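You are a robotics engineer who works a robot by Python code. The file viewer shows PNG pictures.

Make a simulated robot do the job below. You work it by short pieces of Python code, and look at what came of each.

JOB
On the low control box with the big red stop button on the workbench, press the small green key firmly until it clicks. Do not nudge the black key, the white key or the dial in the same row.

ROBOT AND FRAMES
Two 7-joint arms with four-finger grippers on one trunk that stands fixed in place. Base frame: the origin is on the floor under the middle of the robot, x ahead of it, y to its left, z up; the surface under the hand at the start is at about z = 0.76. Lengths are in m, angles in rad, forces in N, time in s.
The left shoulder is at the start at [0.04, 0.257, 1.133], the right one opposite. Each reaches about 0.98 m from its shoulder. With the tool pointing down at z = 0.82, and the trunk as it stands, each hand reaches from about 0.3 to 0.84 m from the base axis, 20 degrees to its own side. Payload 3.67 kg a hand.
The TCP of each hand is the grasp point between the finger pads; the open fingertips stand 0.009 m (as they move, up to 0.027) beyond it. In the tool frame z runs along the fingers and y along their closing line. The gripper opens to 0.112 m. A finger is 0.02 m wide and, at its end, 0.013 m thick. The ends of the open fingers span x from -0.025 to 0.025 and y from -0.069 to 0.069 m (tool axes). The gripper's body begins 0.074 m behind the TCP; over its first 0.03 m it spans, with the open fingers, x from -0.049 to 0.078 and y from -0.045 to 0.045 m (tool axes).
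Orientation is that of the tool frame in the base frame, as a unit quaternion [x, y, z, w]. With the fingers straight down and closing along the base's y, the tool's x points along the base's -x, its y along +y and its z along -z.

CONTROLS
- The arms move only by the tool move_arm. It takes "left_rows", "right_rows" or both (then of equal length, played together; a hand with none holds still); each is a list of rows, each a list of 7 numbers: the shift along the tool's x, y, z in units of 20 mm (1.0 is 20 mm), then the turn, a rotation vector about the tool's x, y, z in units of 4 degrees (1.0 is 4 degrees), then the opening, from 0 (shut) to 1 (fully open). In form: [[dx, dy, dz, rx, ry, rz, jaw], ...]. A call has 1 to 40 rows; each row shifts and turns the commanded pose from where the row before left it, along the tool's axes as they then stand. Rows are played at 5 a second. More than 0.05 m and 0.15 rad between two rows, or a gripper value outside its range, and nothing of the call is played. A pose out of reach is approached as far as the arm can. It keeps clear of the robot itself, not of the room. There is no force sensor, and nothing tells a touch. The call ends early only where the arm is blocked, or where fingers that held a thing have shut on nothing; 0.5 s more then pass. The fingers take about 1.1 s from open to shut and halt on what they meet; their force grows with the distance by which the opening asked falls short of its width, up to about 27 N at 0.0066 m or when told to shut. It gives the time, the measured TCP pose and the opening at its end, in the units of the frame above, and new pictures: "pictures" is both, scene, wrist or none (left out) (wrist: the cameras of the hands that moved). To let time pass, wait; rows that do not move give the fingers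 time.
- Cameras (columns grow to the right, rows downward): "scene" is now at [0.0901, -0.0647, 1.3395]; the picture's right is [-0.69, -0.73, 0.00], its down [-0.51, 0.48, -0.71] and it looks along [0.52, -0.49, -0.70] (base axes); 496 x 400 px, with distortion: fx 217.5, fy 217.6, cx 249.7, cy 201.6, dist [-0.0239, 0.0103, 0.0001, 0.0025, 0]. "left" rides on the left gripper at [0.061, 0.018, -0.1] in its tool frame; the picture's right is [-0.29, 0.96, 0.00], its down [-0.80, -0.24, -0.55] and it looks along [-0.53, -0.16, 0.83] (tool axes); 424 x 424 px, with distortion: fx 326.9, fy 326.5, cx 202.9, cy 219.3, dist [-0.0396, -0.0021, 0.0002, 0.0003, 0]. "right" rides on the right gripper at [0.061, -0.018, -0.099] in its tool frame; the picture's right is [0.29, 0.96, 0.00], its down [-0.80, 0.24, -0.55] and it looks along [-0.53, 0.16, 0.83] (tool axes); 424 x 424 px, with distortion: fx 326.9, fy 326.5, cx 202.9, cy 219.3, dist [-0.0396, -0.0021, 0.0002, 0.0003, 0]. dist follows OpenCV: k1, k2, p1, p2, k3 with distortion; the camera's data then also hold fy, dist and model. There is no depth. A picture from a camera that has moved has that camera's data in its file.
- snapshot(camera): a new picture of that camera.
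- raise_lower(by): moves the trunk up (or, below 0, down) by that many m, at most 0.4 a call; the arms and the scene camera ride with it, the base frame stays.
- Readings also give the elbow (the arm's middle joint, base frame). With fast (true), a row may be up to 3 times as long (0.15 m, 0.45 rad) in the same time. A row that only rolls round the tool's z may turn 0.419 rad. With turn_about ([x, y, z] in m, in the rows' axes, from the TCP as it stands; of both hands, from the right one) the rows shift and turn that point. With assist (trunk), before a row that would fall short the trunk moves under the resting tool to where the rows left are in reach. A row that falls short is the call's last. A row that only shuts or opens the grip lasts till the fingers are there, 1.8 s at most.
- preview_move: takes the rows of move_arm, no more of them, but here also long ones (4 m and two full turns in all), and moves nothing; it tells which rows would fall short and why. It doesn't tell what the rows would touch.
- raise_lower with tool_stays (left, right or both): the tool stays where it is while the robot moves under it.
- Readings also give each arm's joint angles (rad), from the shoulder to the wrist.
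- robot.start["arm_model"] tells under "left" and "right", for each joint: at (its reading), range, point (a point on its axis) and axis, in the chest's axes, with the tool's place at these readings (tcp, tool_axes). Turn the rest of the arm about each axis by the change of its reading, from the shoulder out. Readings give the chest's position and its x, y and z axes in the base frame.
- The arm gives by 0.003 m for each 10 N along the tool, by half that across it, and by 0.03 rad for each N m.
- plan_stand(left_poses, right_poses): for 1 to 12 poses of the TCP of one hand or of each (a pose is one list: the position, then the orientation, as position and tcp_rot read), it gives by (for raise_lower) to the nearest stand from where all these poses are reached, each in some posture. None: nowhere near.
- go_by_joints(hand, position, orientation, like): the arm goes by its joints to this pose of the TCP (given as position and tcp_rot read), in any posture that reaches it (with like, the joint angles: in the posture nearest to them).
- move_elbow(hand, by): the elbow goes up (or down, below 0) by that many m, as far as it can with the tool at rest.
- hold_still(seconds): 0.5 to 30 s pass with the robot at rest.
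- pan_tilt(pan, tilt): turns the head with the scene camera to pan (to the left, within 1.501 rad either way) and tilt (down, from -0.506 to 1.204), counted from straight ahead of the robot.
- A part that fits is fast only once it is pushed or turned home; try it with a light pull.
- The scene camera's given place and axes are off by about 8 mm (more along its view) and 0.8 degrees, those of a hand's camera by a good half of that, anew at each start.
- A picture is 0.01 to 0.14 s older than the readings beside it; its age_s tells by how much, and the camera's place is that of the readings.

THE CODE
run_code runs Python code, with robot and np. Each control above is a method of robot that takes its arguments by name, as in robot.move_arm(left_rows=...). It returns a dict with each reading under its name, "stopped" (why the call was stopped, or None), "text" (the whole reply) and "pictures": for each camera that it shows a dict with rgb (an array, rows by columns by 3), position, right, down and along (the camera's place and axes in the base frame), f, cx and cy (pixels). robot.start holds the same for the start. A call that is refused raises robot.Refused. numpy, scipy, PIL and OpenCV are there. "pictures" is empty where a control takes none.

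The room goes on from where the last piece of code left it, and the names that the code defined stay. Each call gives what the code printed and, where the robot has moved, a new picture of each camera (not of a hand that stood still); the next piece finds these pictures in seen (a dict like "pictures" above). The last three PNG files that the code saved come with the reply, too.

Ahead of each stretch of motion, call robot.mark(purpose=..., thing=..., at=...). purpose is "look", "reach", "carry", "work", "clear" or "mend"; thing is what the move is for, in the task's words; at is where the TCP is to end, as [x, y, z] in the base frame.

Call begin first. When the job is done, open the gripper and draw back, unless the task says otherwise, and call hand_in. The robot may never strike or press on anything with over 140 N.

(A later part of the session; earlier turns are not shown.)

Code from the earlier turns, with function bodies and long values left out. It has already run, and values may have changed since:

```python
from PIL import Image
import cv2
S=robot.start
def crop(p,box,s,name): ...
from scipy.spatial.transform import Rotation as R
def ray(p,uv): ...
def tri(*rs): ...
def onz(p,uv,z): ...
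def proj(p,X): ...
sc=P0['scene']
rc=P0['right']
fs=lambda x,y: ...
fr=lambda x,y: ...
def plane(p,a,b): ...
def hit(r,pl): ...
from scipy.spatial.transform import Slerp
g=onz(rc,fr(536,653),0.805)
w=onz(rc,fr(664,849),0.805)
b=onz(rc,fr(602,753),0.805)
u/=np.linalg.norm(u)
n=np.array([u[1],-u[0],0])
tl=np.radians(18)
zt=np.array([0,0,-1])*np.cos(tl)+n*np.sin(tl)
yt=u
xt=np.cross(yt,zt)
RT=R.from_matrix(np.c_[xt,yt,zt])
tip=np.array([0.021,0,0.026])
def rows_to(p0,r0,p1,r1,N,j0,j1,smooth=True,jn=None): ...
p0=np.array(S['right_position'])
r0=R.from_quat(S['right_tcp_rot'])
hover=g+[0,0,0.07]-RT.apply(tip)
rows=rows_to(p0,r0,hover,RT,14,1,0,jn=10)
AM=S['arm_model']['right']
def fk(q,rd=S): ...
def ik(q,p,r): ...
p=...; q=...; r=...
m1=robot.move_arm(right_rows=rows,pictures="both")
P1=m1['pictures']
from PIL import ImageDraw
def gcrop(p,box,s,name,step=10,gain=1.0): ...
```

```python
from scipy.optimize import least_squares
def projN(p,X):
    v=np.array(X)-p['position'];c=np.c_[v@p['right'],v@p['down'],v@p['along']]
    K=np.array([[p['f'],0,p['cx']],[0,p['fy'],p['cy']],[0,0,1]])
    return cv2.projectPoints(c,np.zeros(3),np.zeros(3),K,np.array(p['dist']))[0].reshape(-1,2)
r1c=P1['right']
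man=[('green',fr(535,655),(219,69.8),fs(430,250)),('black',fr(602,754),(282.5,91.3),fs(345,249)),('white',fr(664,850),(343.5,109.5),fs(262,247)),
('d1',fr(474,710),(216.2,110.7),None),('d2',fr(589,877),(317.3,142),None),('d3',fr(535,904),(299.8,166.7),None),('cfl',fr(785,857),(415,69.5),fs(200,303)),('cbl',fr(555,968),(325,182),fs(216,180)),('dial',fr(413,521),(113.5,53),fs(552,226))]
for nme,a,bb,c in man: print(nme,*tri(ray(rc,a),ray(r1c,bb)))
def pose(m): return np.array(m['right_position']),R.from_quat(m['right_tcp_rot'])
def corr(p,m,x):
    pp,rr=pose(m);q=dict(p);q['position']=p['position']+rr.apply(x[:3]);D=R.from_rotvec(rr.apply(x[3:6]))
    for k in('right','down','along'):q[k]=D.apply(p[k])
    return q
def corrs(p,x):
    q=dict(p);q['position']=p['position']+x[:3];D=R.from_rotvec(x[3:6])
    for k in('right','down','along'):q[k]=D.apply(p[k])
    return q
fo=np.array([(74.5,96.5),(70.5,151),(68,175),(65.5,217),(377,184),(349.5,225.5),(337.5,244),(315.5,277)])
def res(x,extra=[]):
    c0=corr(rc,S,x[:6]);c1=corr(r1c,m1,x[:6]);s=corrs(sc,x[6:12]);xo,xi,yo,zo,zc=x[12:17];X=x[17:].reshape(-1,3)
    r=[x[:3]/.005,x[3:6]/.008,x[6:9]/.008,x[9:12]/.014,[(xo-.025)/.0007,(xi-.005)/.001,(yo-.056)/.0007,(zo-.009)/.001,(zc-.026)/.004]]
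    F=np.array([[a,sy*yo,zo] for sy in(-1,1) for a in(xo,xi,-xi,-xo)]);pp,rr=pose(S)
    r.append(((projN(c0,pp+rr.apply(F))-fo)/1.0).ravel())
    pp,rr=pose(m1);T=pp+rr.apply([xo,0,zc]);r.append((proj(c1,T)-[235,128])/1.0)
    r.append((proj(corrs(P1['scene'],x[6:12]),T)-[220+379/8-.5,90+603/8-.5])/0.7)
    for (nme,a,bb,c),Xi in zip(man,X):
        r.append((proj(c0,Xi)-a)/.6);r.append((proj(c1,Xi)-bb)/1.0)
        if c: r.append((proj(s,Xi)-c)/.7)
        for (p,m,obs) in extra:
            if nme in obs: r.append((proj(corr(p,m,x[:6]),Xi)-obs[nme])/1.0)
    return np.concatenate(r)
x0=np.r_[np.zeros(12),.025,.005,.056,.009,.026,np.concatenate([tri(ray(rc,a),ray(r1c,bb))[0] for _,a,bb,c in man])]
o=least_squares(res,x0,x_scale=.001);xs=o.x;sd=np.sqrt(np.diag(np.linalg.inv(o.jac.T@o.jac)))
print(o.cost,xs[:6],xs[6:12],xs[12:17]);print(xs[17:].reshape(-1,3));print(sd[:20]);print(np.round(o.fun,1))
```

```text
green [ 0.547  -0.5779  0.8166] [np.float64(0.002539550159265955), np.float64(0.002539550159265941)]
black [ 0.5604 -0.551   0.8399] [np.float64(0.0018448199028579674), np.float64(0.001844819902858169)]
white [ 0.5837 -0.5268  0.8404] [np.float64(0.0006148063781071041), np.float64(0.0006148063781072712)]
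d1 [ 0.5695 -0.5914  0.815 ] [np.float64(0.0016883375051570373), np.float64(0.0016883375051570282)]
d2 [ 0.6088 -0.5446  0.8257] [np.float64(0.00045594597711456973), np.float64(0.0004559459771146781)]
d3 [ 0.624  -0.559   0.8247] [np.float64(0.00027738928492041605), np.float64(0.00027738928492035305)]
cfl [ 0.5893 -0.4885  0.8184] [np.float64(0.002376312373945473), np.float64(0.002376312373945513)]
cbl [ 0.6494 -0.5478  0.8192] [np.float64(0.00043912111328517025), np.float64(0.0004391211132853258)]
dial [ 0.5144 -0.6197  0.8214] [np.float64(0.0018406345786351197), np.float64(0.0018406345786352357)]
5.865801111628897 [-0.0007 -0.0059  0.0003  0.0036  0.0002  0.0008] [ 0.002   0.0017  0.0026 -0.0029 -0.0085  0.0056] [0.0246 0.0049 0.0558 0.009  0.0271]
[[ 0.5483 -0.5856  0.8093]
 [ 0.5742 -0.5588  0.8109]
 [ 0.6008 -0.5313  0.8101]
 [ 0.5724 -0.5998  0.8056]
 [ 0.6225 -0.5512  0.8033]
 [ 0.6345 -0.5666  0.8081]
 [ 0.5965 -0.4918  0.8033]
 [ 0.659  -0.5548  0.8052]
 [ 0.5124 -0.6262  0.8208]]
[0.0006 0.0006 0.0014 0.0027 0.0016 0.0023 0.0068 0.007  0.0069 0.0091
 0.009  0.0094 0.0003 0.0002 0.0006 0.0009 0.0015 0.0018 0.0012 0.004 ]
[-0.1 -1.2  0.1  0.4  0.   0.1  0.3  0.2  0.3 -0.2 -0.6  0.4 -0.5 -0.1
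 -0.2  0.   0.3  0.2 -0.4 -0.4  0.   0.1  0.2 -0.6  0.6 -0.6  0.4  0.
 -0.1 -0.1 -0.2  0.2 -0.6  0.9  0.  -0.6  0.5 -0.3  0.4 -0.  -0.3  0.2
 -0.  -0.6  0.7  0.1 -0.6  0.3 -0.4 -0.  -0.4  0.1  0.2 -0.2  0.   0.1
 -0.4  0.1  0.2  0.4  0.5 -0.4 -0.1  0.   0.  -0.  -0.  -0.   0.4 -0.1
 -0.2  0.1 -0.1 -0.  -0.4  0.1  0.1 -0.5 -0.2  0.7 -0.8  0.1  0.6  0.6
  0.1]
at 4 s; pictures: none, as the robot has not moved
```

```python
tip=np.array([0.0246,0,0.0271])
G=np.array([0.5483,-0.5856,0.810])
pp,rr=pose(m1)
tgt=G-0.002*n+[0,0,0.018]-rr.apply(tip);print(tgt,tgt-pp)
robot.mark(purpose="reach",thing="small green key",at=[float(x) for x in tgt])
m2=robot.move_arm(right_rows=rows_to(pp,rr,tgt,rr,5,0,0),pictures="both")
print(m2['text']);P2=m2['pictures']
gcrop(P2['right'],(150,50,350,200),6,'a.png',gain=1.3)
crop(P2['scene'],(230,130,320,200),10,'b.png')
crop(P2['right'],(0,0,424,424),2,'c.png')
print(projN(corr(P2['right'],m2,xs[:6]),xs[17:].reshape(-1,3)))
```

```text
[ 0.5576 -0.595   0.8613] [ 0.0002 -0.011  -0.0452]
clock: 5.2
left_position: [0.5051, -0.0531, 1.1638]
left_tcp_rot: [0.0, 1.0, 0.0, -0.001]
left_gripper_width: 0.1118
left_joint angles: [1.866, 0.215, -1.304, 1.436, -1.314, 1.925, -1.834]
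left_elbow: [0.3715, 0.3012, 1.2424]
right_position: [0.5558, -0.5954, 0.8658]
right_tcp_rot: [0.376, 0.913, -0.059, 0.144]
right_gripper_width: 0.0
right_joint angles: [-0.52, 1.932, 0.162, 1.695, 1.546, -1.002, 1.117]
right_elbow: [0.1314, -0.5837, 1.2276]
right joints allow a turn about the tool's z of: [1.92, -4.014]
trunk travel left (down, up): [-0.253, 0.261]
chest position: [0.0046, -0.0035, 1.1317]
chest axes: [[1.0, 0.0, -0.0044], [0.0, 1.0, 0.0024], [0.0044, -0.0024, 1.0]]
head pan, tilt: [-0.759, 0.773]
[[238.7773 105.1089]
 [315.1036 130.0211]
 [386.4637 151.32  ]
 [232.8922 149.3509]
 [349.2231 182.9425]
 [327.452  209.3811]
 [476.2552 106.367 ]
 [354.6406 224.4427]
 [109.9456  88.5571]]
at 5 s; pictures: scene, right, a.png, b.png, c.png
```

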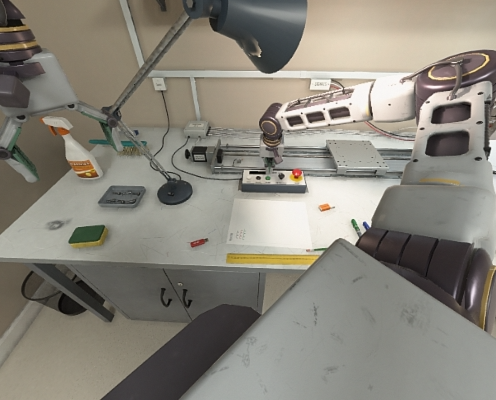

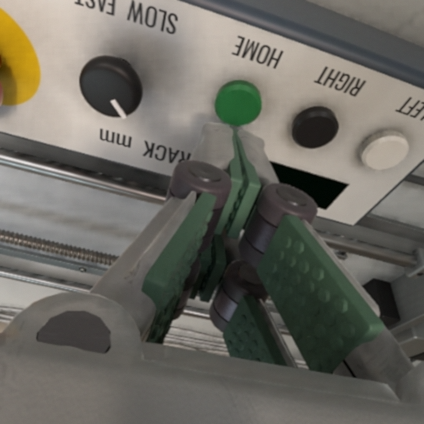

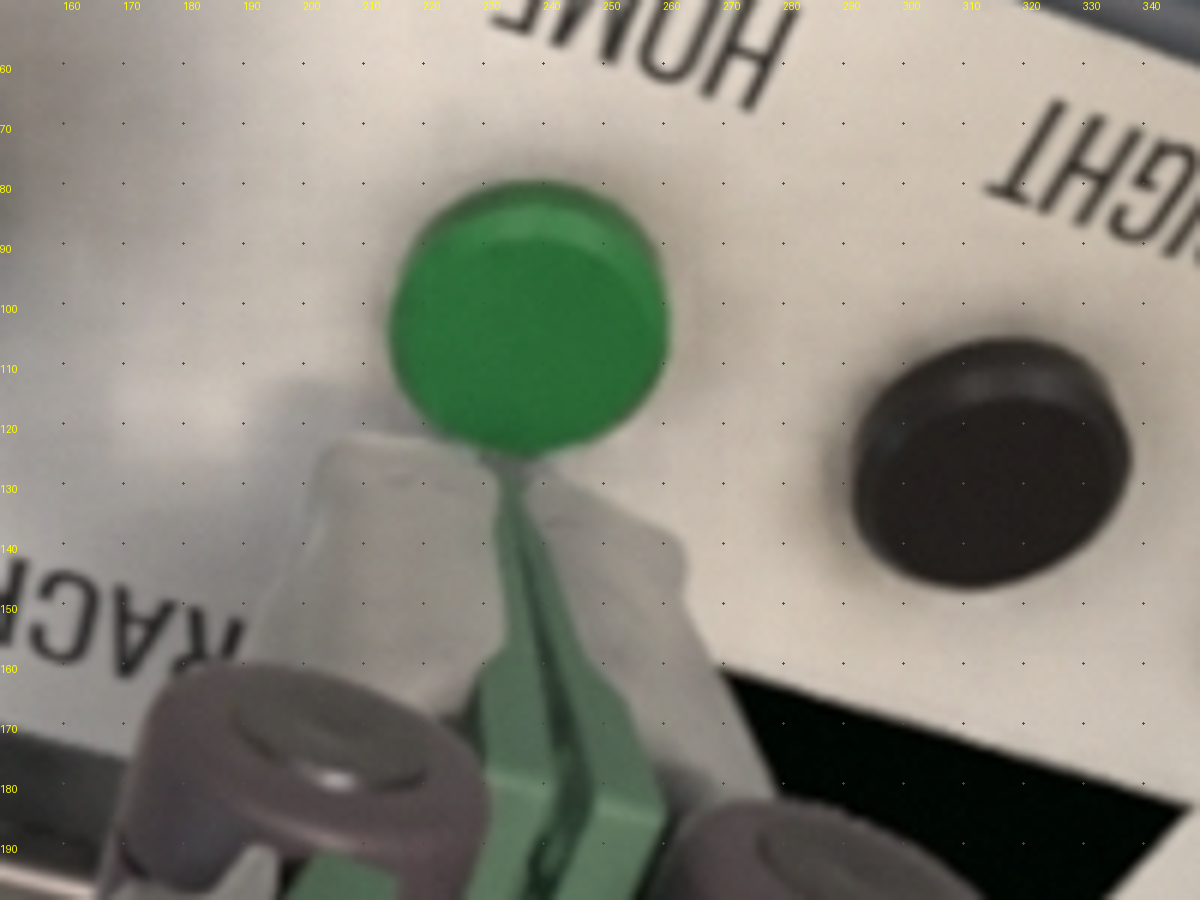

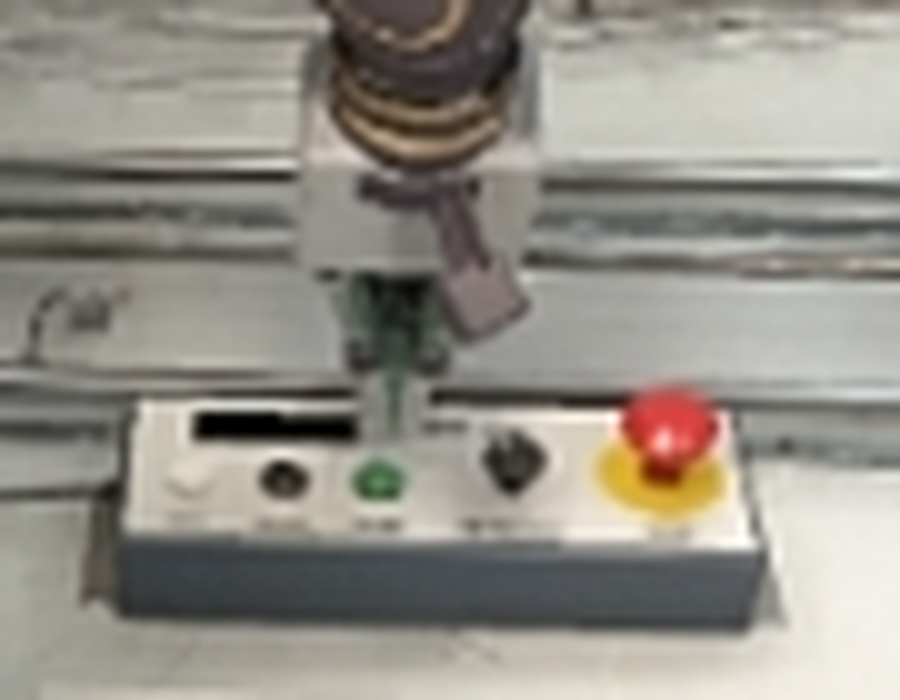

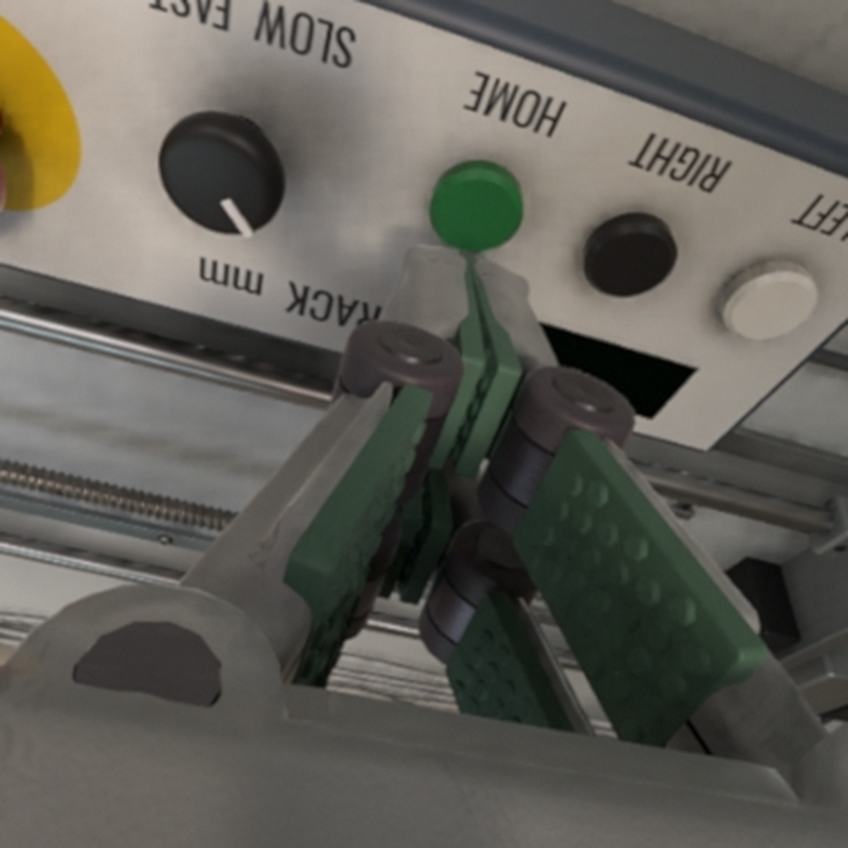

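```python
sn=robot.snapshot(camera="right");print(sn['text']);print(sn['pictures']['right']['position'],P2['right']['position'],seen['right']['position'])
def gcen(p):
    a=p['rgb'].astype(int);m=((a[...,1]>1.7*a[...,0])&(a[...,1]>1.5*a[...,2])&(a[...,1]>60)).astype(np.uint8)
    m[170:]=0
    nn,l,st,c=cv2.connectedComponentsWithStats(m);i=1+np.argmax(st[1:,4]);return c[i],st[i]
print(gcen(P2['right']),gcen(seen['right']),gcen(sn['pictures']['right']))
ex=[(P2['right'],m2,{'green':(237.2,107.3),'black':(314,131.5),'white':(384.5,153),'d2':(348.3,183.8),'d3':(326,209.3),'cbl':(353,224.5),'dial':(110,90)})]
o=least_squares(res,xs,x_scale=.001,args=(ex,));xs2=o.x;sd=np.sqrt(np.diag(np.linalg.inv(o.jac.T@o.jac)))
print(o.cost,xs2[:6],xs2[12:17]);print(xs2[17:].reshape(-1,3));print(sd[17:20]);print(np.round(o.fun,1))
pp,rr=pose(m2);T=pp+rr.apply([xs2[12],0,xs2[16]]);d=xs2[17:20]-T;print(T,d@u,d@n,d[2])
for m in (S,m1,m2): print(fk(m['right_joint angles'],m)[0],m['right_position'])
```

```text
taken
[ 0.4799 -0.5456  0.9414] [ 0.4799 -0.5456  0.9414] [ 0.4799 -0.5456  0.9414]
(array([237.6951, 103.9487]), array([ 216,   83,   45,   42, 1443], dtype=int32)) (array([237.7395, 104.1257]), array([ 216,   83,   45,   42, 1424], dtype=int32)) (array([237.7108, 104.159 ]), array([ 216,   83,   44,   42, 1421], dtype=int32))
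10.63015887709569 [-0.0007 -0.0055  0.0009  0.0055 -0.001   0.0014] [0.0246 0.0049 0.0557 0.0092 0.0271]
[[ 0.5481 -0.586   0.8107]
 [ 0.5743 -0.5594  0.8112]
 [ 0.6015 -0.5321  0.8097]
 [ 0.5734 -0.6005  0.8039]
 [ 0.6231 -0.5519  0.8028]
 [ 0.6363 -0.5676  0.8061]
 [ 0.5968 -0.4922  0.803 ]
 [ 0.6605 -0.5557  0.8036]
 [ 0.5129 -0.6265  0.8207]]
[0.0016 0.0009 0.0031]
[-0.1 -1.1  0.2  0.7 -0.1  0.2  0.3  0.2  0.3 -0.3 -0.6  0.5 -0.6 -0.1
 -0.5  0.2  0.3  0.1 -0.5 -0.5  0.   0.1  0.2 -0.6  0.6 -0.5  0.4  0.
 -0.  -0.1 -0.2  0.1 -0.5  0.8  0.1 -0.6  0.6 -0.1  0.4 -0.8  0.6  0.3
 -0.3  0.6 -0.7 -0.5  0.5 -0.4  0.1  0.4 -0.5  0.4 -0.5 -0.2 -0.5 -0.7
  1.  -0.2  0.   0.8 -0.7  0.1 -0.6  0.2  0.3  0.4  0.3 -0.7  0.4  0.3
 -0.3 -0.2 -0.1 -0.5  0.2  0.5 -0.2  0.3  0.2 -0.1 -0.   0.1 -0.  -0.3
 -0.5 -0.5  0.3 -0.7 -0.   0.6 -0.2  0.9 -0.8  0.2  1.3  0.5  0.1 -0.2
 -0.5]
[ 0.5451 -0.5848  0.8325] 0.0012793862160204968 0.002986920619738806 -0.021793676851196375
[ 0.4003 -0.5475  1.1752] [0.4037, -0.5497, 1.1707]
[ 0.5532 -0.5832  0.9113] [0.5574, -0.584, 0.9065]
[ 0.5515 -0.594   0.8689] [0.5558, -0.5954, 0.8658]
at 5 s; pictures: none, as the robot has not moved
```

```python
pp,rr=pose(m2)
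lat=0.0013*u+0.001*n
steps=[(0.5,.005),(0.5,.007),(0,.006),(0,.004),(0,.003),(0,.002),(0,.002),(0,.001)]
rws=[[*map(float,rr.inv().apply(lat*a+[0,0,-dz])/0.02),0,0,0,0] for a,dz in steps]
tgt3=pp+lat-[0,0,sum(s[1] for s in steps)];print(tgt3)
robot.mark(purpose="work",thing="small green key",at=[float(x) for x in tgt3])
m3=robot.move_arm(right_rows=rws,pictures="both")
print(m3['text']);P3=m3['pictures']
gcrop(P3['right'],(170,60,370,210),6,'a.png',gain=1.3)
crop(P3['scene'],(230,130,320,200),10,'b.png')
crop(P3['right'],(0,0,424,424),2,'c.png')
print(projN(corr(P3['right'],m3,xs2[:6]),xs2[17:].reshape(-1,3)))
p3,r3=pose(m3);print('tip',p3+r3.apply(tip))
```

```text
[ 0.5574 -0.5952  0.8358]
clock: 7.0
left_position: [0.5039, -0.0527, 1.1652]
left_tcp_rot: [0.0, 1.0, 0.0, -0.001]
left_gripper_width: 0.1118
left_joint angles: [1.866, 0.213, -1.306, 1.433, -1.316, 1.923, -1.836]
left_elbow: [0.3734, 0.3004, 1.2411]
right_position: [0.5567, -0.596, 0.8413]
right_tcp_rot: [0.377, 0.913, -0.059, 0.144]
right_gripper_width: 0.0
right_joint angles: [-0.618, 1.953, 0.194, 1.665, 1.552, -0.942, 1.127]
right_elbow: [0.1459, -0.5801, 1.2244]
right joints allow a turn about the tool's z of: [1.745, -4.014]
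trunk travel left (down, up): [-0.253, 0.261]
chest position: [0.0032, -0.0011, 1.1322]
chest axes: [[1.0, -0.0004, -0.0028], [0.0004, 1.0, 0.0012], [0.0028, -0.0012, 1.0]]
head pan, tilt: [-0.759, 0.773]
[[234.6632 138.3296]
 [320.2321 164.4229]
 [398.1244 186.2282]
 [229.4128 179.9412]
 [356.0077 215.0357]
 [331.4236 240.6417]
 [500.7249 138.7429]
 [360.1577 254.9591]
 [ 89.2544 121.8418]]
tip [ 0.546  -0.5853  0.8079]
at 7 s; pictures: scene, right, a.png, b.png, c.png
```

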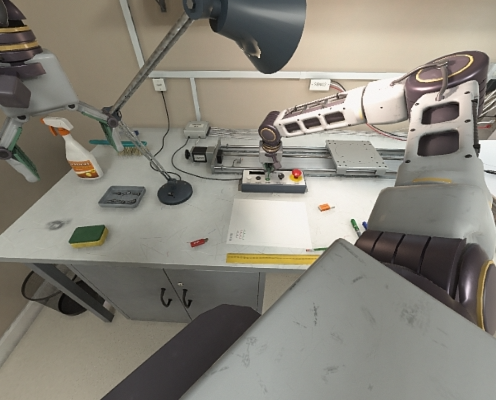

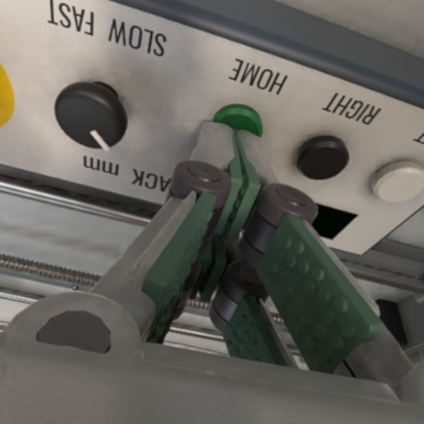

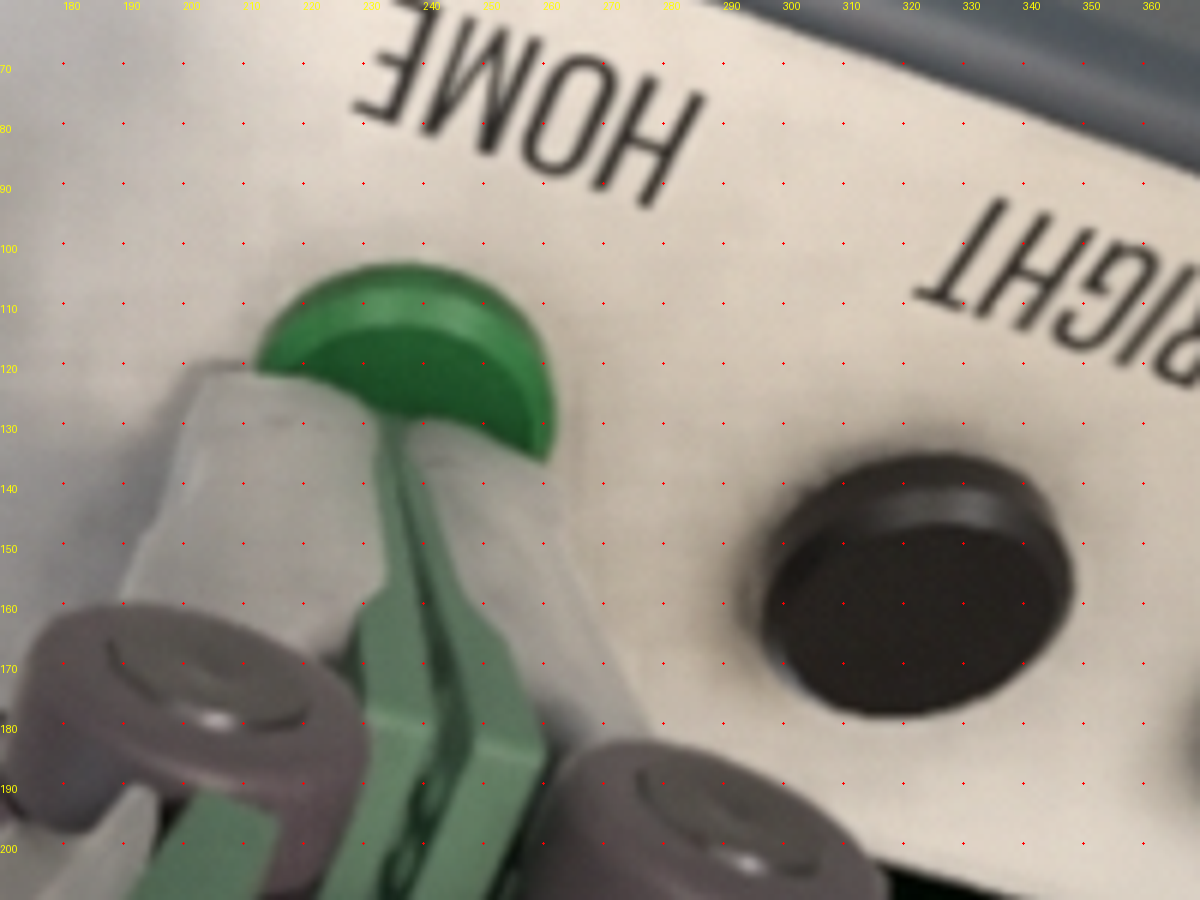

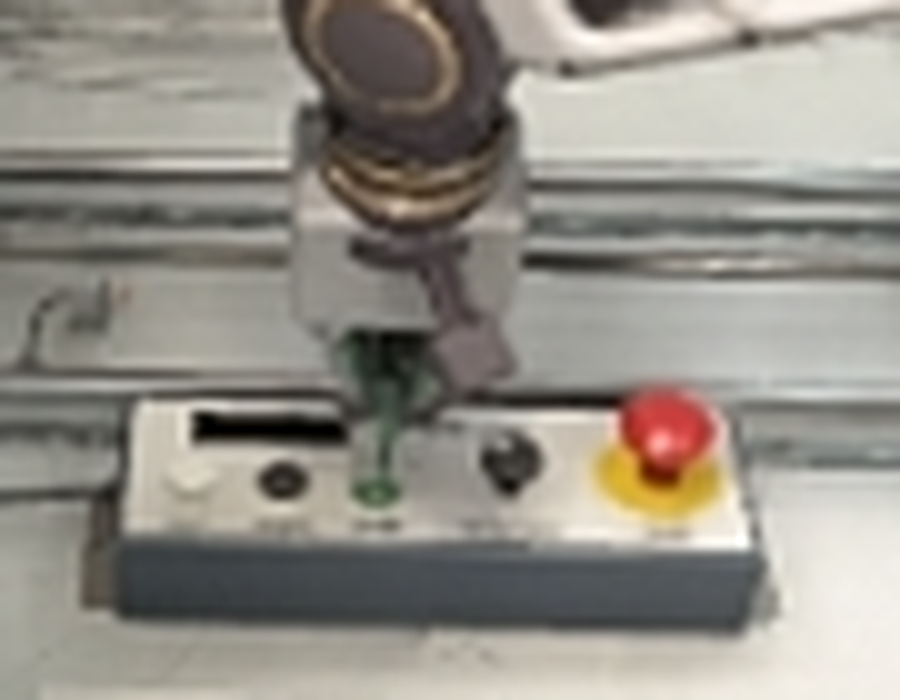

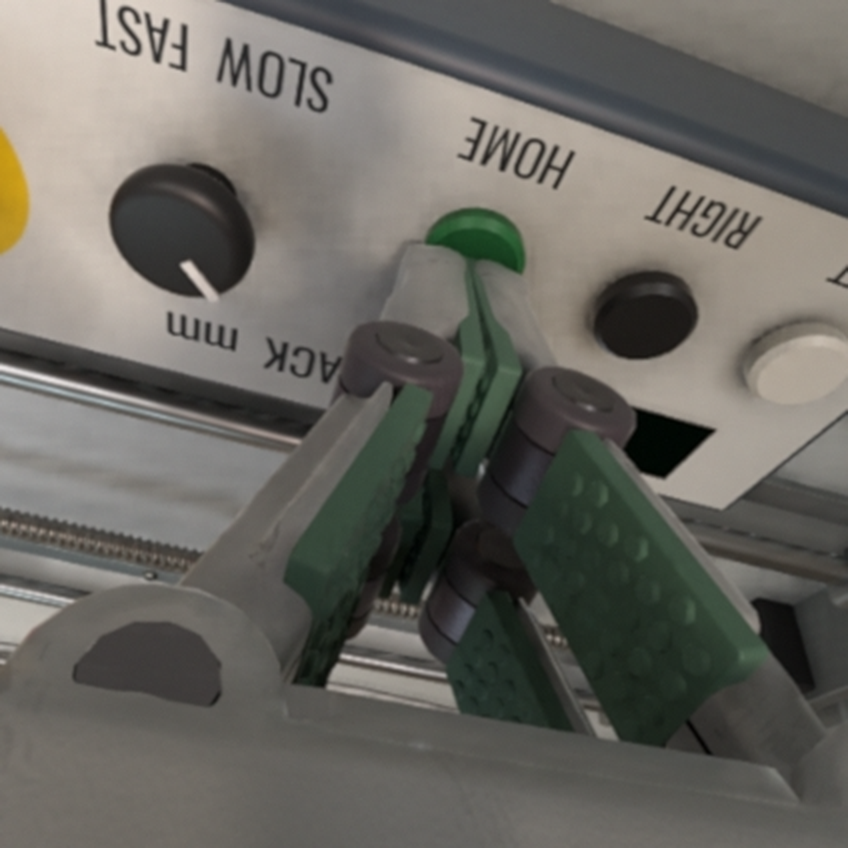

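```python
from scipy.ndimage import map_coordinates
def avg(nn=6):
    L=[robot.snapshot(camera="right")['pictures']['right'] for _ in range(nn)]
    q=dict(L[0]);q['rgb']=np.mean([l['rgb'] for l in L],0).astype(np.uint8);return q
A3=avg()
def rect(p,m,z,half=(0.06,0.03),s=8000):
    c=corr(p,m,xs2[:6]);a,bb=np.meshgrid(np.arange(-0.025,half[0],1/s),np.arange(-half[1],0.015,1/s))
    X=np.array([0.5481,-0.586,z])+a[...,None]*u+bb[...,None]*n
    uv=projN(c,X.reshape(-1,3)).reshape(*a.shape,2).astype(np.float32)
    return cv2.remap(p['rgb'],uv[...,0],uv[...,1],cv2.INTER_CUBIC)
ims=[rect(P1['right'],m1,.803),rect(P2['right'],m2,.803),rect(A3,m3,.803)]
Image.fromarray(np.clip(np.vstack(ims)*1.3,0,255).astype(np.uint8)).save('a.png')
def side(p,m):
    im=rect(p,m,.803).astype(float);c=corr(p,m,xs2[:6]);out=[]
    for a0,ch in((0,1),(0.0375,1)):
        K=np.array([0.5481,-0.586,.803])+a0*u-0.0105*n;v=K-c['position'];tn=(v@n)/-v[2];tu=(v@u)/-v[2]
        col=int((a0+0.025)*8000);pr=im[:,col-8:col+8,0].mean(1);gr=np.gradient(pr);i0=120+np.argmin(gr[120:200])
        col=int((a0+0.025+tu*.007)*8000);pr=im[:,col-8:col+8,1].mean(1);gr=np.gradient(pr);i1=i0+14+np.argmin(gr[i0+14:i0+60])
        out.append((int(i0),int(i1),round((i1-i0)/8/tn,2)))
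    return out
print(side(P1['right'],m1),side(P2['right'],m2),side(A3,m3))
```

```text
[(163, 195, np.float64(9.95)), (165, 195, np.float64(9.33))] [(171, 206, np.float64(9.22)), (173, 208, np.float64(9.22))] [(154, 189, np.float64(7.69)), (166, 206, np.float64(8.79))]
at 7 s; pictures: a.png
```

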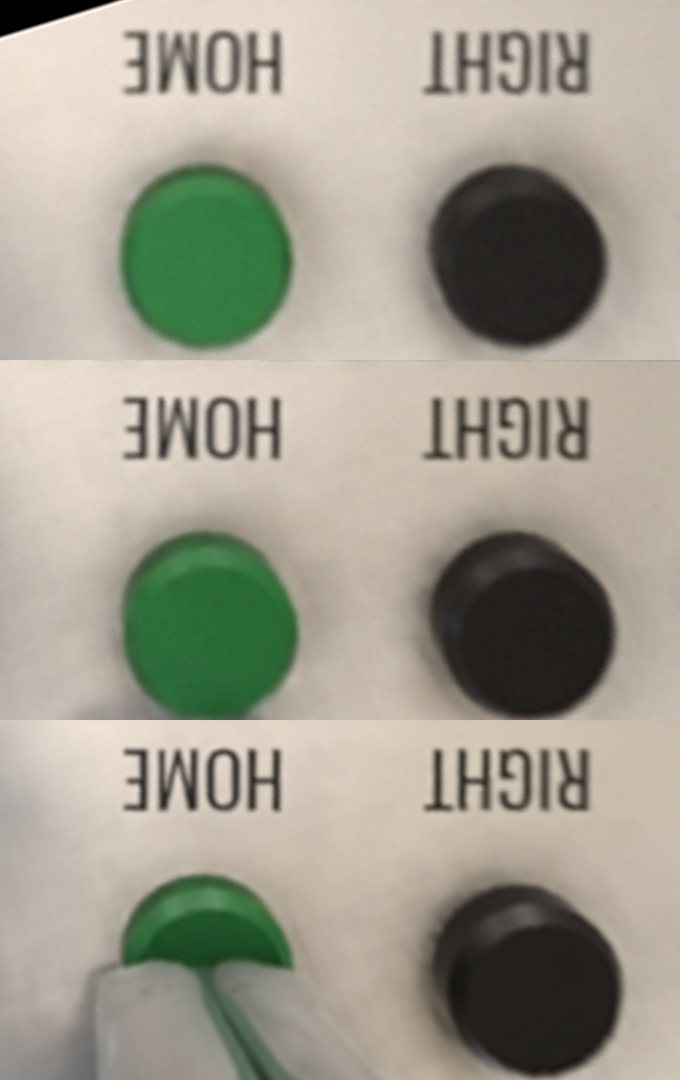

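```python
p3,r3=pose(m3)
robot.mark(purpose="work",thing="small green key",at=[float(x) for x in p3-[0,0,0.001]])
rws=[[*map(float,r3.inv().apply([0,0,-dz])/0.02),0,0,0,0] for dz in (.002,.002)]
m4=robot.move_arm(right_rows=rws,pictures="both")
print(m4['text']);A4=avg()
print(side(A3,m3),side(A4,m4))
Image.fromarray(np.clip(np.vstack([rect(P2['right'],m2,.803),rect(A3,m3,.803),rect(A4,m4,.803)])*1.3,0,255).astype(np.uint8)).save('a.png')
crop(A4,(0,0,424,424),2,'c.png')
```

```text
clock: 7.7
left_position: [0.5037, -0.0524, 1.1654]
left_tcp_rot: [0.0, 1.0, 0.0, 0.0]
left_gripper_width: 0.1118
left_joint angles: [1.866, 0.209, -1.307, 1.428, -1.316, 1.923, -1.838]
left_elbow: [0.3756, 0.2983, 1.2425]
right_position: [0.5568, -0.596, 0.8411]
right_tcp_rot: [0.376, 0.914, -0.059, 0.141]
right_gripper_width: 0.0
right_joint angles: [-0.63, 1.957, 0.201, 1.656, 1.562, -0.942, 1.119]
right_elbow: [0.1456, -0.5819, 1.2258]
right joints allow a turn about the tool's z of: [1.745, -4.014]
trunk travel left (down, up): [-0.253, 0.261]
chest position: [0.0027, -0.0019, 1.1313]
chest axes: [[1.0, -0.0002, -0.0018], [0.0002, 1.0, 0.0005], [0.0018, -0.0005, 1.0]]
head pan, tilt: [-0.759, 0.773]
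[(154, 189, np.float64(7.69)), (166, 206, np.float64(8.79))] [(160, 194, np.float64(7.61)), (171, 211, np.float64(8.95))]
at 8 s; pictures: scene, a.png, c.png
```

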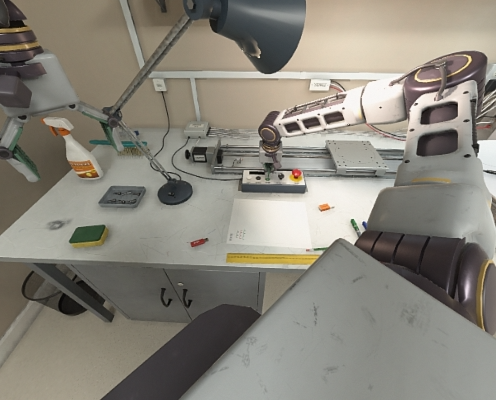

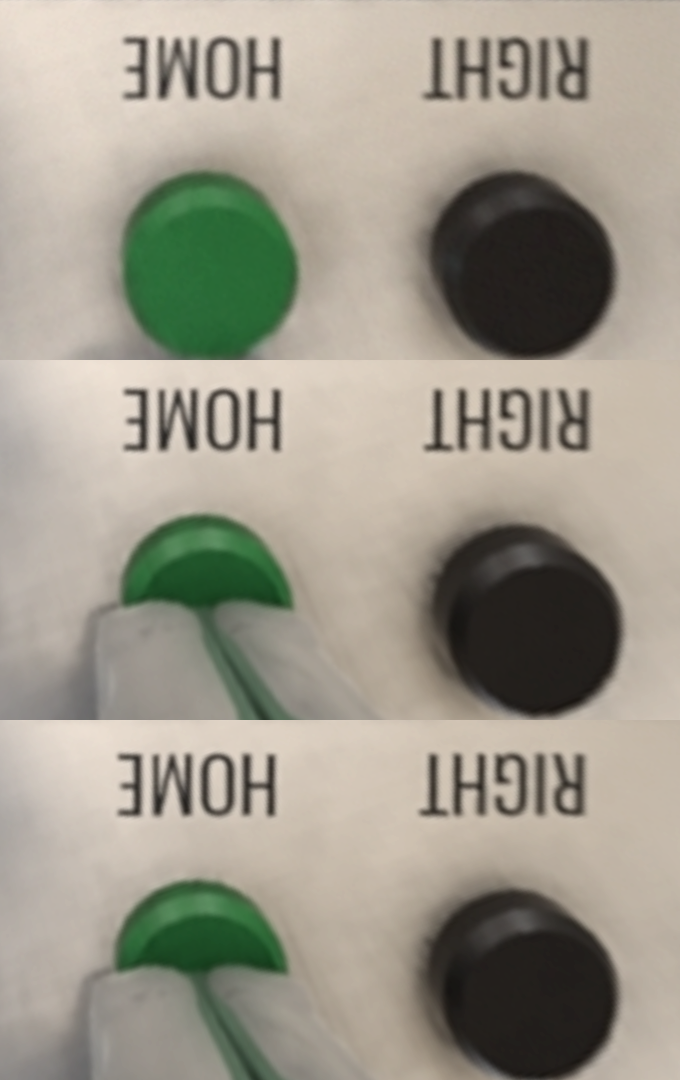

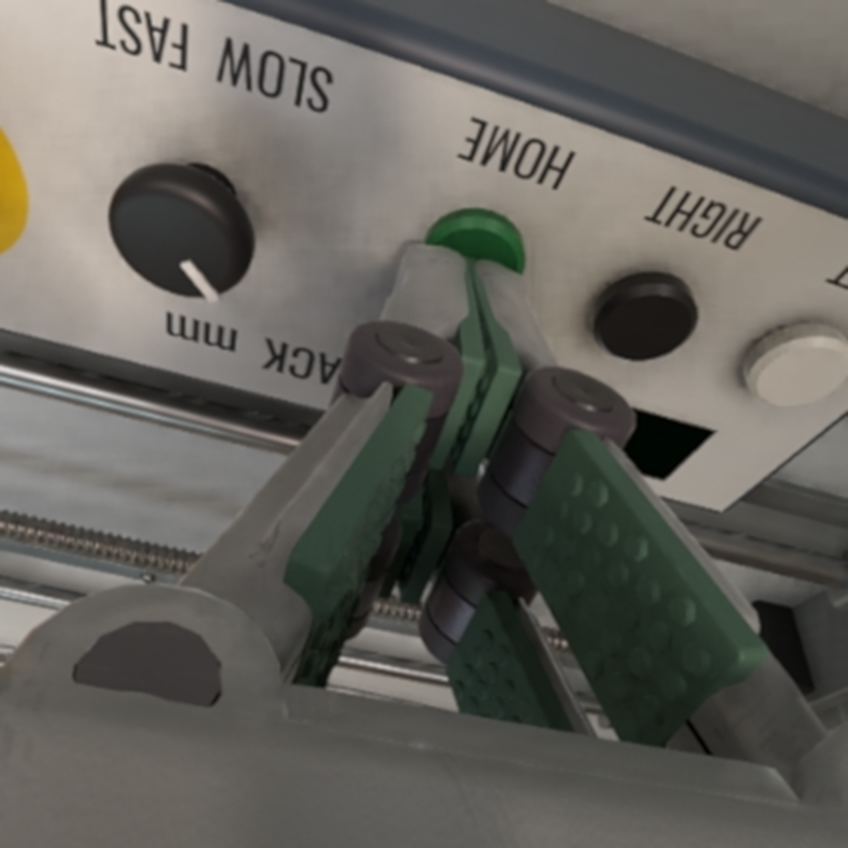

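```python
p4,r4=pose(m4)
st=[(.008,0,0),(.018,0,0),(.028,0,0),(.028,.006,.2),(.026,.008,.4),(.022,.008,.6),(.014,.006,.8),(.006,.002,1.0)]
rws=[[*map(float,r4.inv().apply(np.array([0,0,dz])-bk*n)/0.02),0,0,0,j] for dz,bk,j in st]
end=p4+[0,0,sum(s[0] for s in st)-0.009]-n*sum(s[1] for s in st)
robot.mark(purpose="clear",thing="small green key",at=[float(x) for x in end])
m5=robot.move_arm(right_rows=rws,pictures="both")
print(m5['text']);P5=m5['pictures']
crop(P5['right'],(0,0,424,424),2,'a.png')
crop(P5['scene'],(220,150,330,210),9,'b.png')
crop(P5['scene'],(0,0,496,400),2,'c.png')
```

```text
clock: 9.8
left_position: [0.5057, -0.0528, 1.1641]
left_tcp_rot: [0.0, 1.0, 0.0, -0.001]
left_gripper_width: 0.1118
left_joint angles: [1.866, 0.215, -1.306, 1.435, -1.316, 1.923, -1.834]
left_elbow: [0.374, 0.2986, 1.2456]
right_position: [0.5339, -0.5734, 0.9787]
right_tcp_rot: [0.377, 0.913, -0.058, 0.144]
right_gripper_width: 0.1122
right_joint angles: [-0.15, 1.901, 0.077, 1.798, 1.592, -1.264, 1.087]
right_elbow: [0.0923, -0.5894, 1.2411]
right joints allow a turn about the tool's z of: [1.92, -4.014]
trunk travel left (down, up): [-0.253, 0.261]
chest position: [0.004, -0.0024, 1.1321]
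chest axes: [[1.0, 0.0, -0.0041], [0.0, 1.0, 0.0025], [0.0041, -0.0025, 1.0]]
head pan, tilt: [-0.759, 0.773]
at 10 s; pictures: scene, right, a.png, b.png, c.png
```

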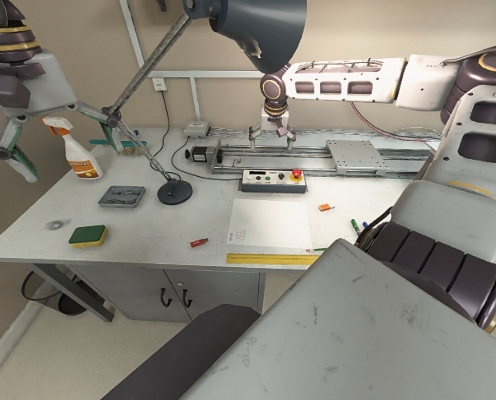

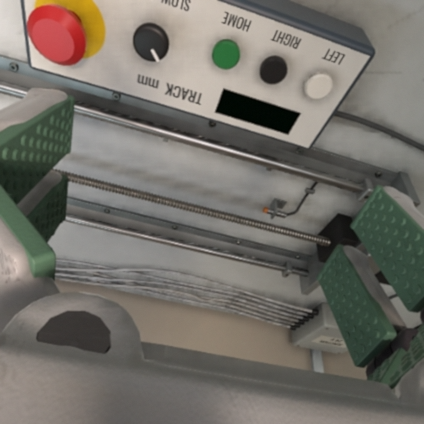

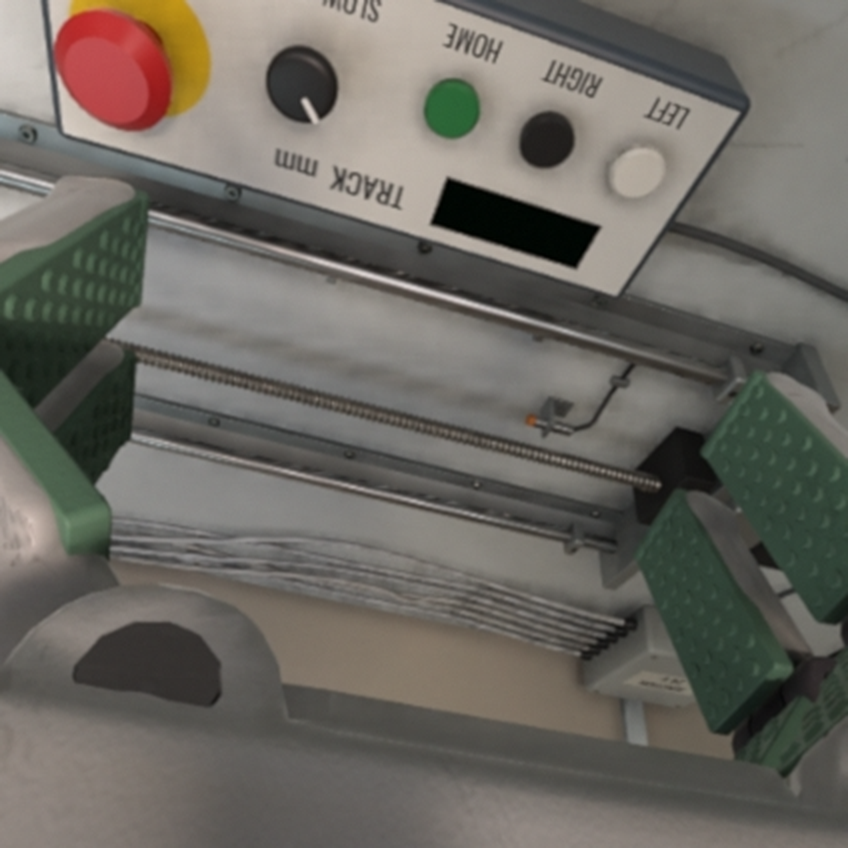

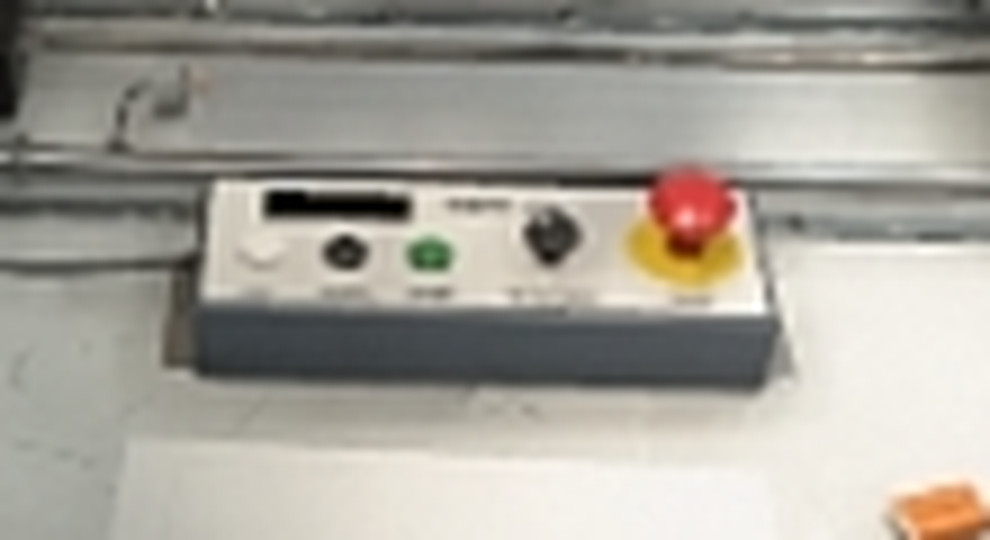

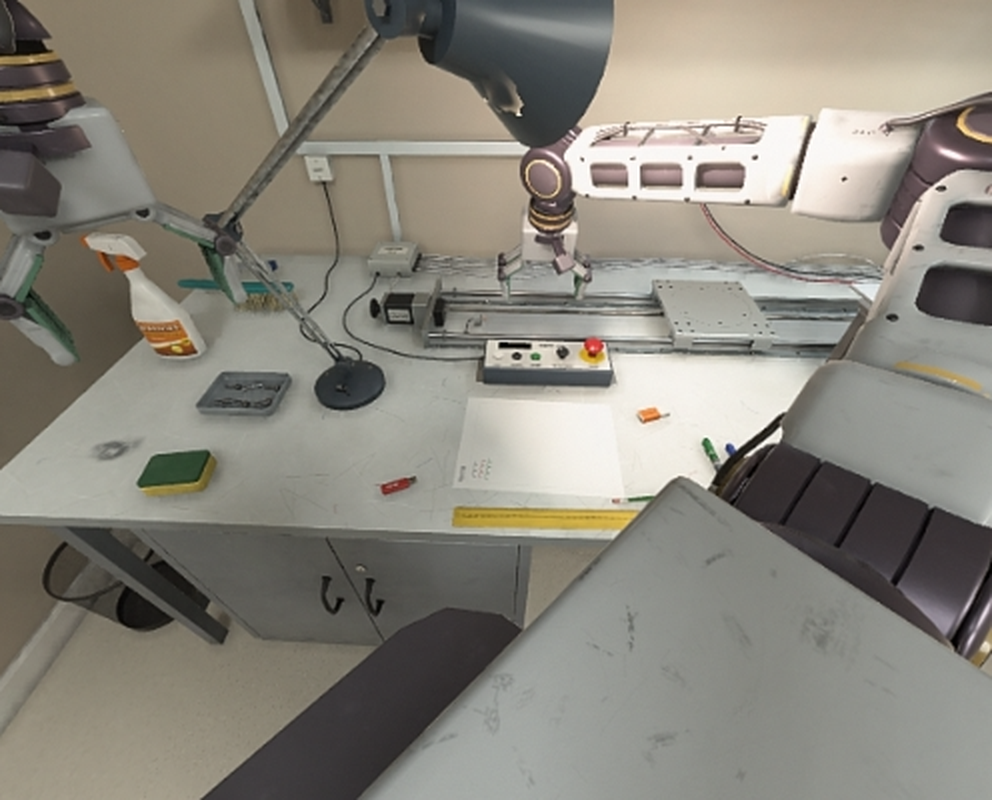

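Request:
hand_in()

```text
Handed in.
```

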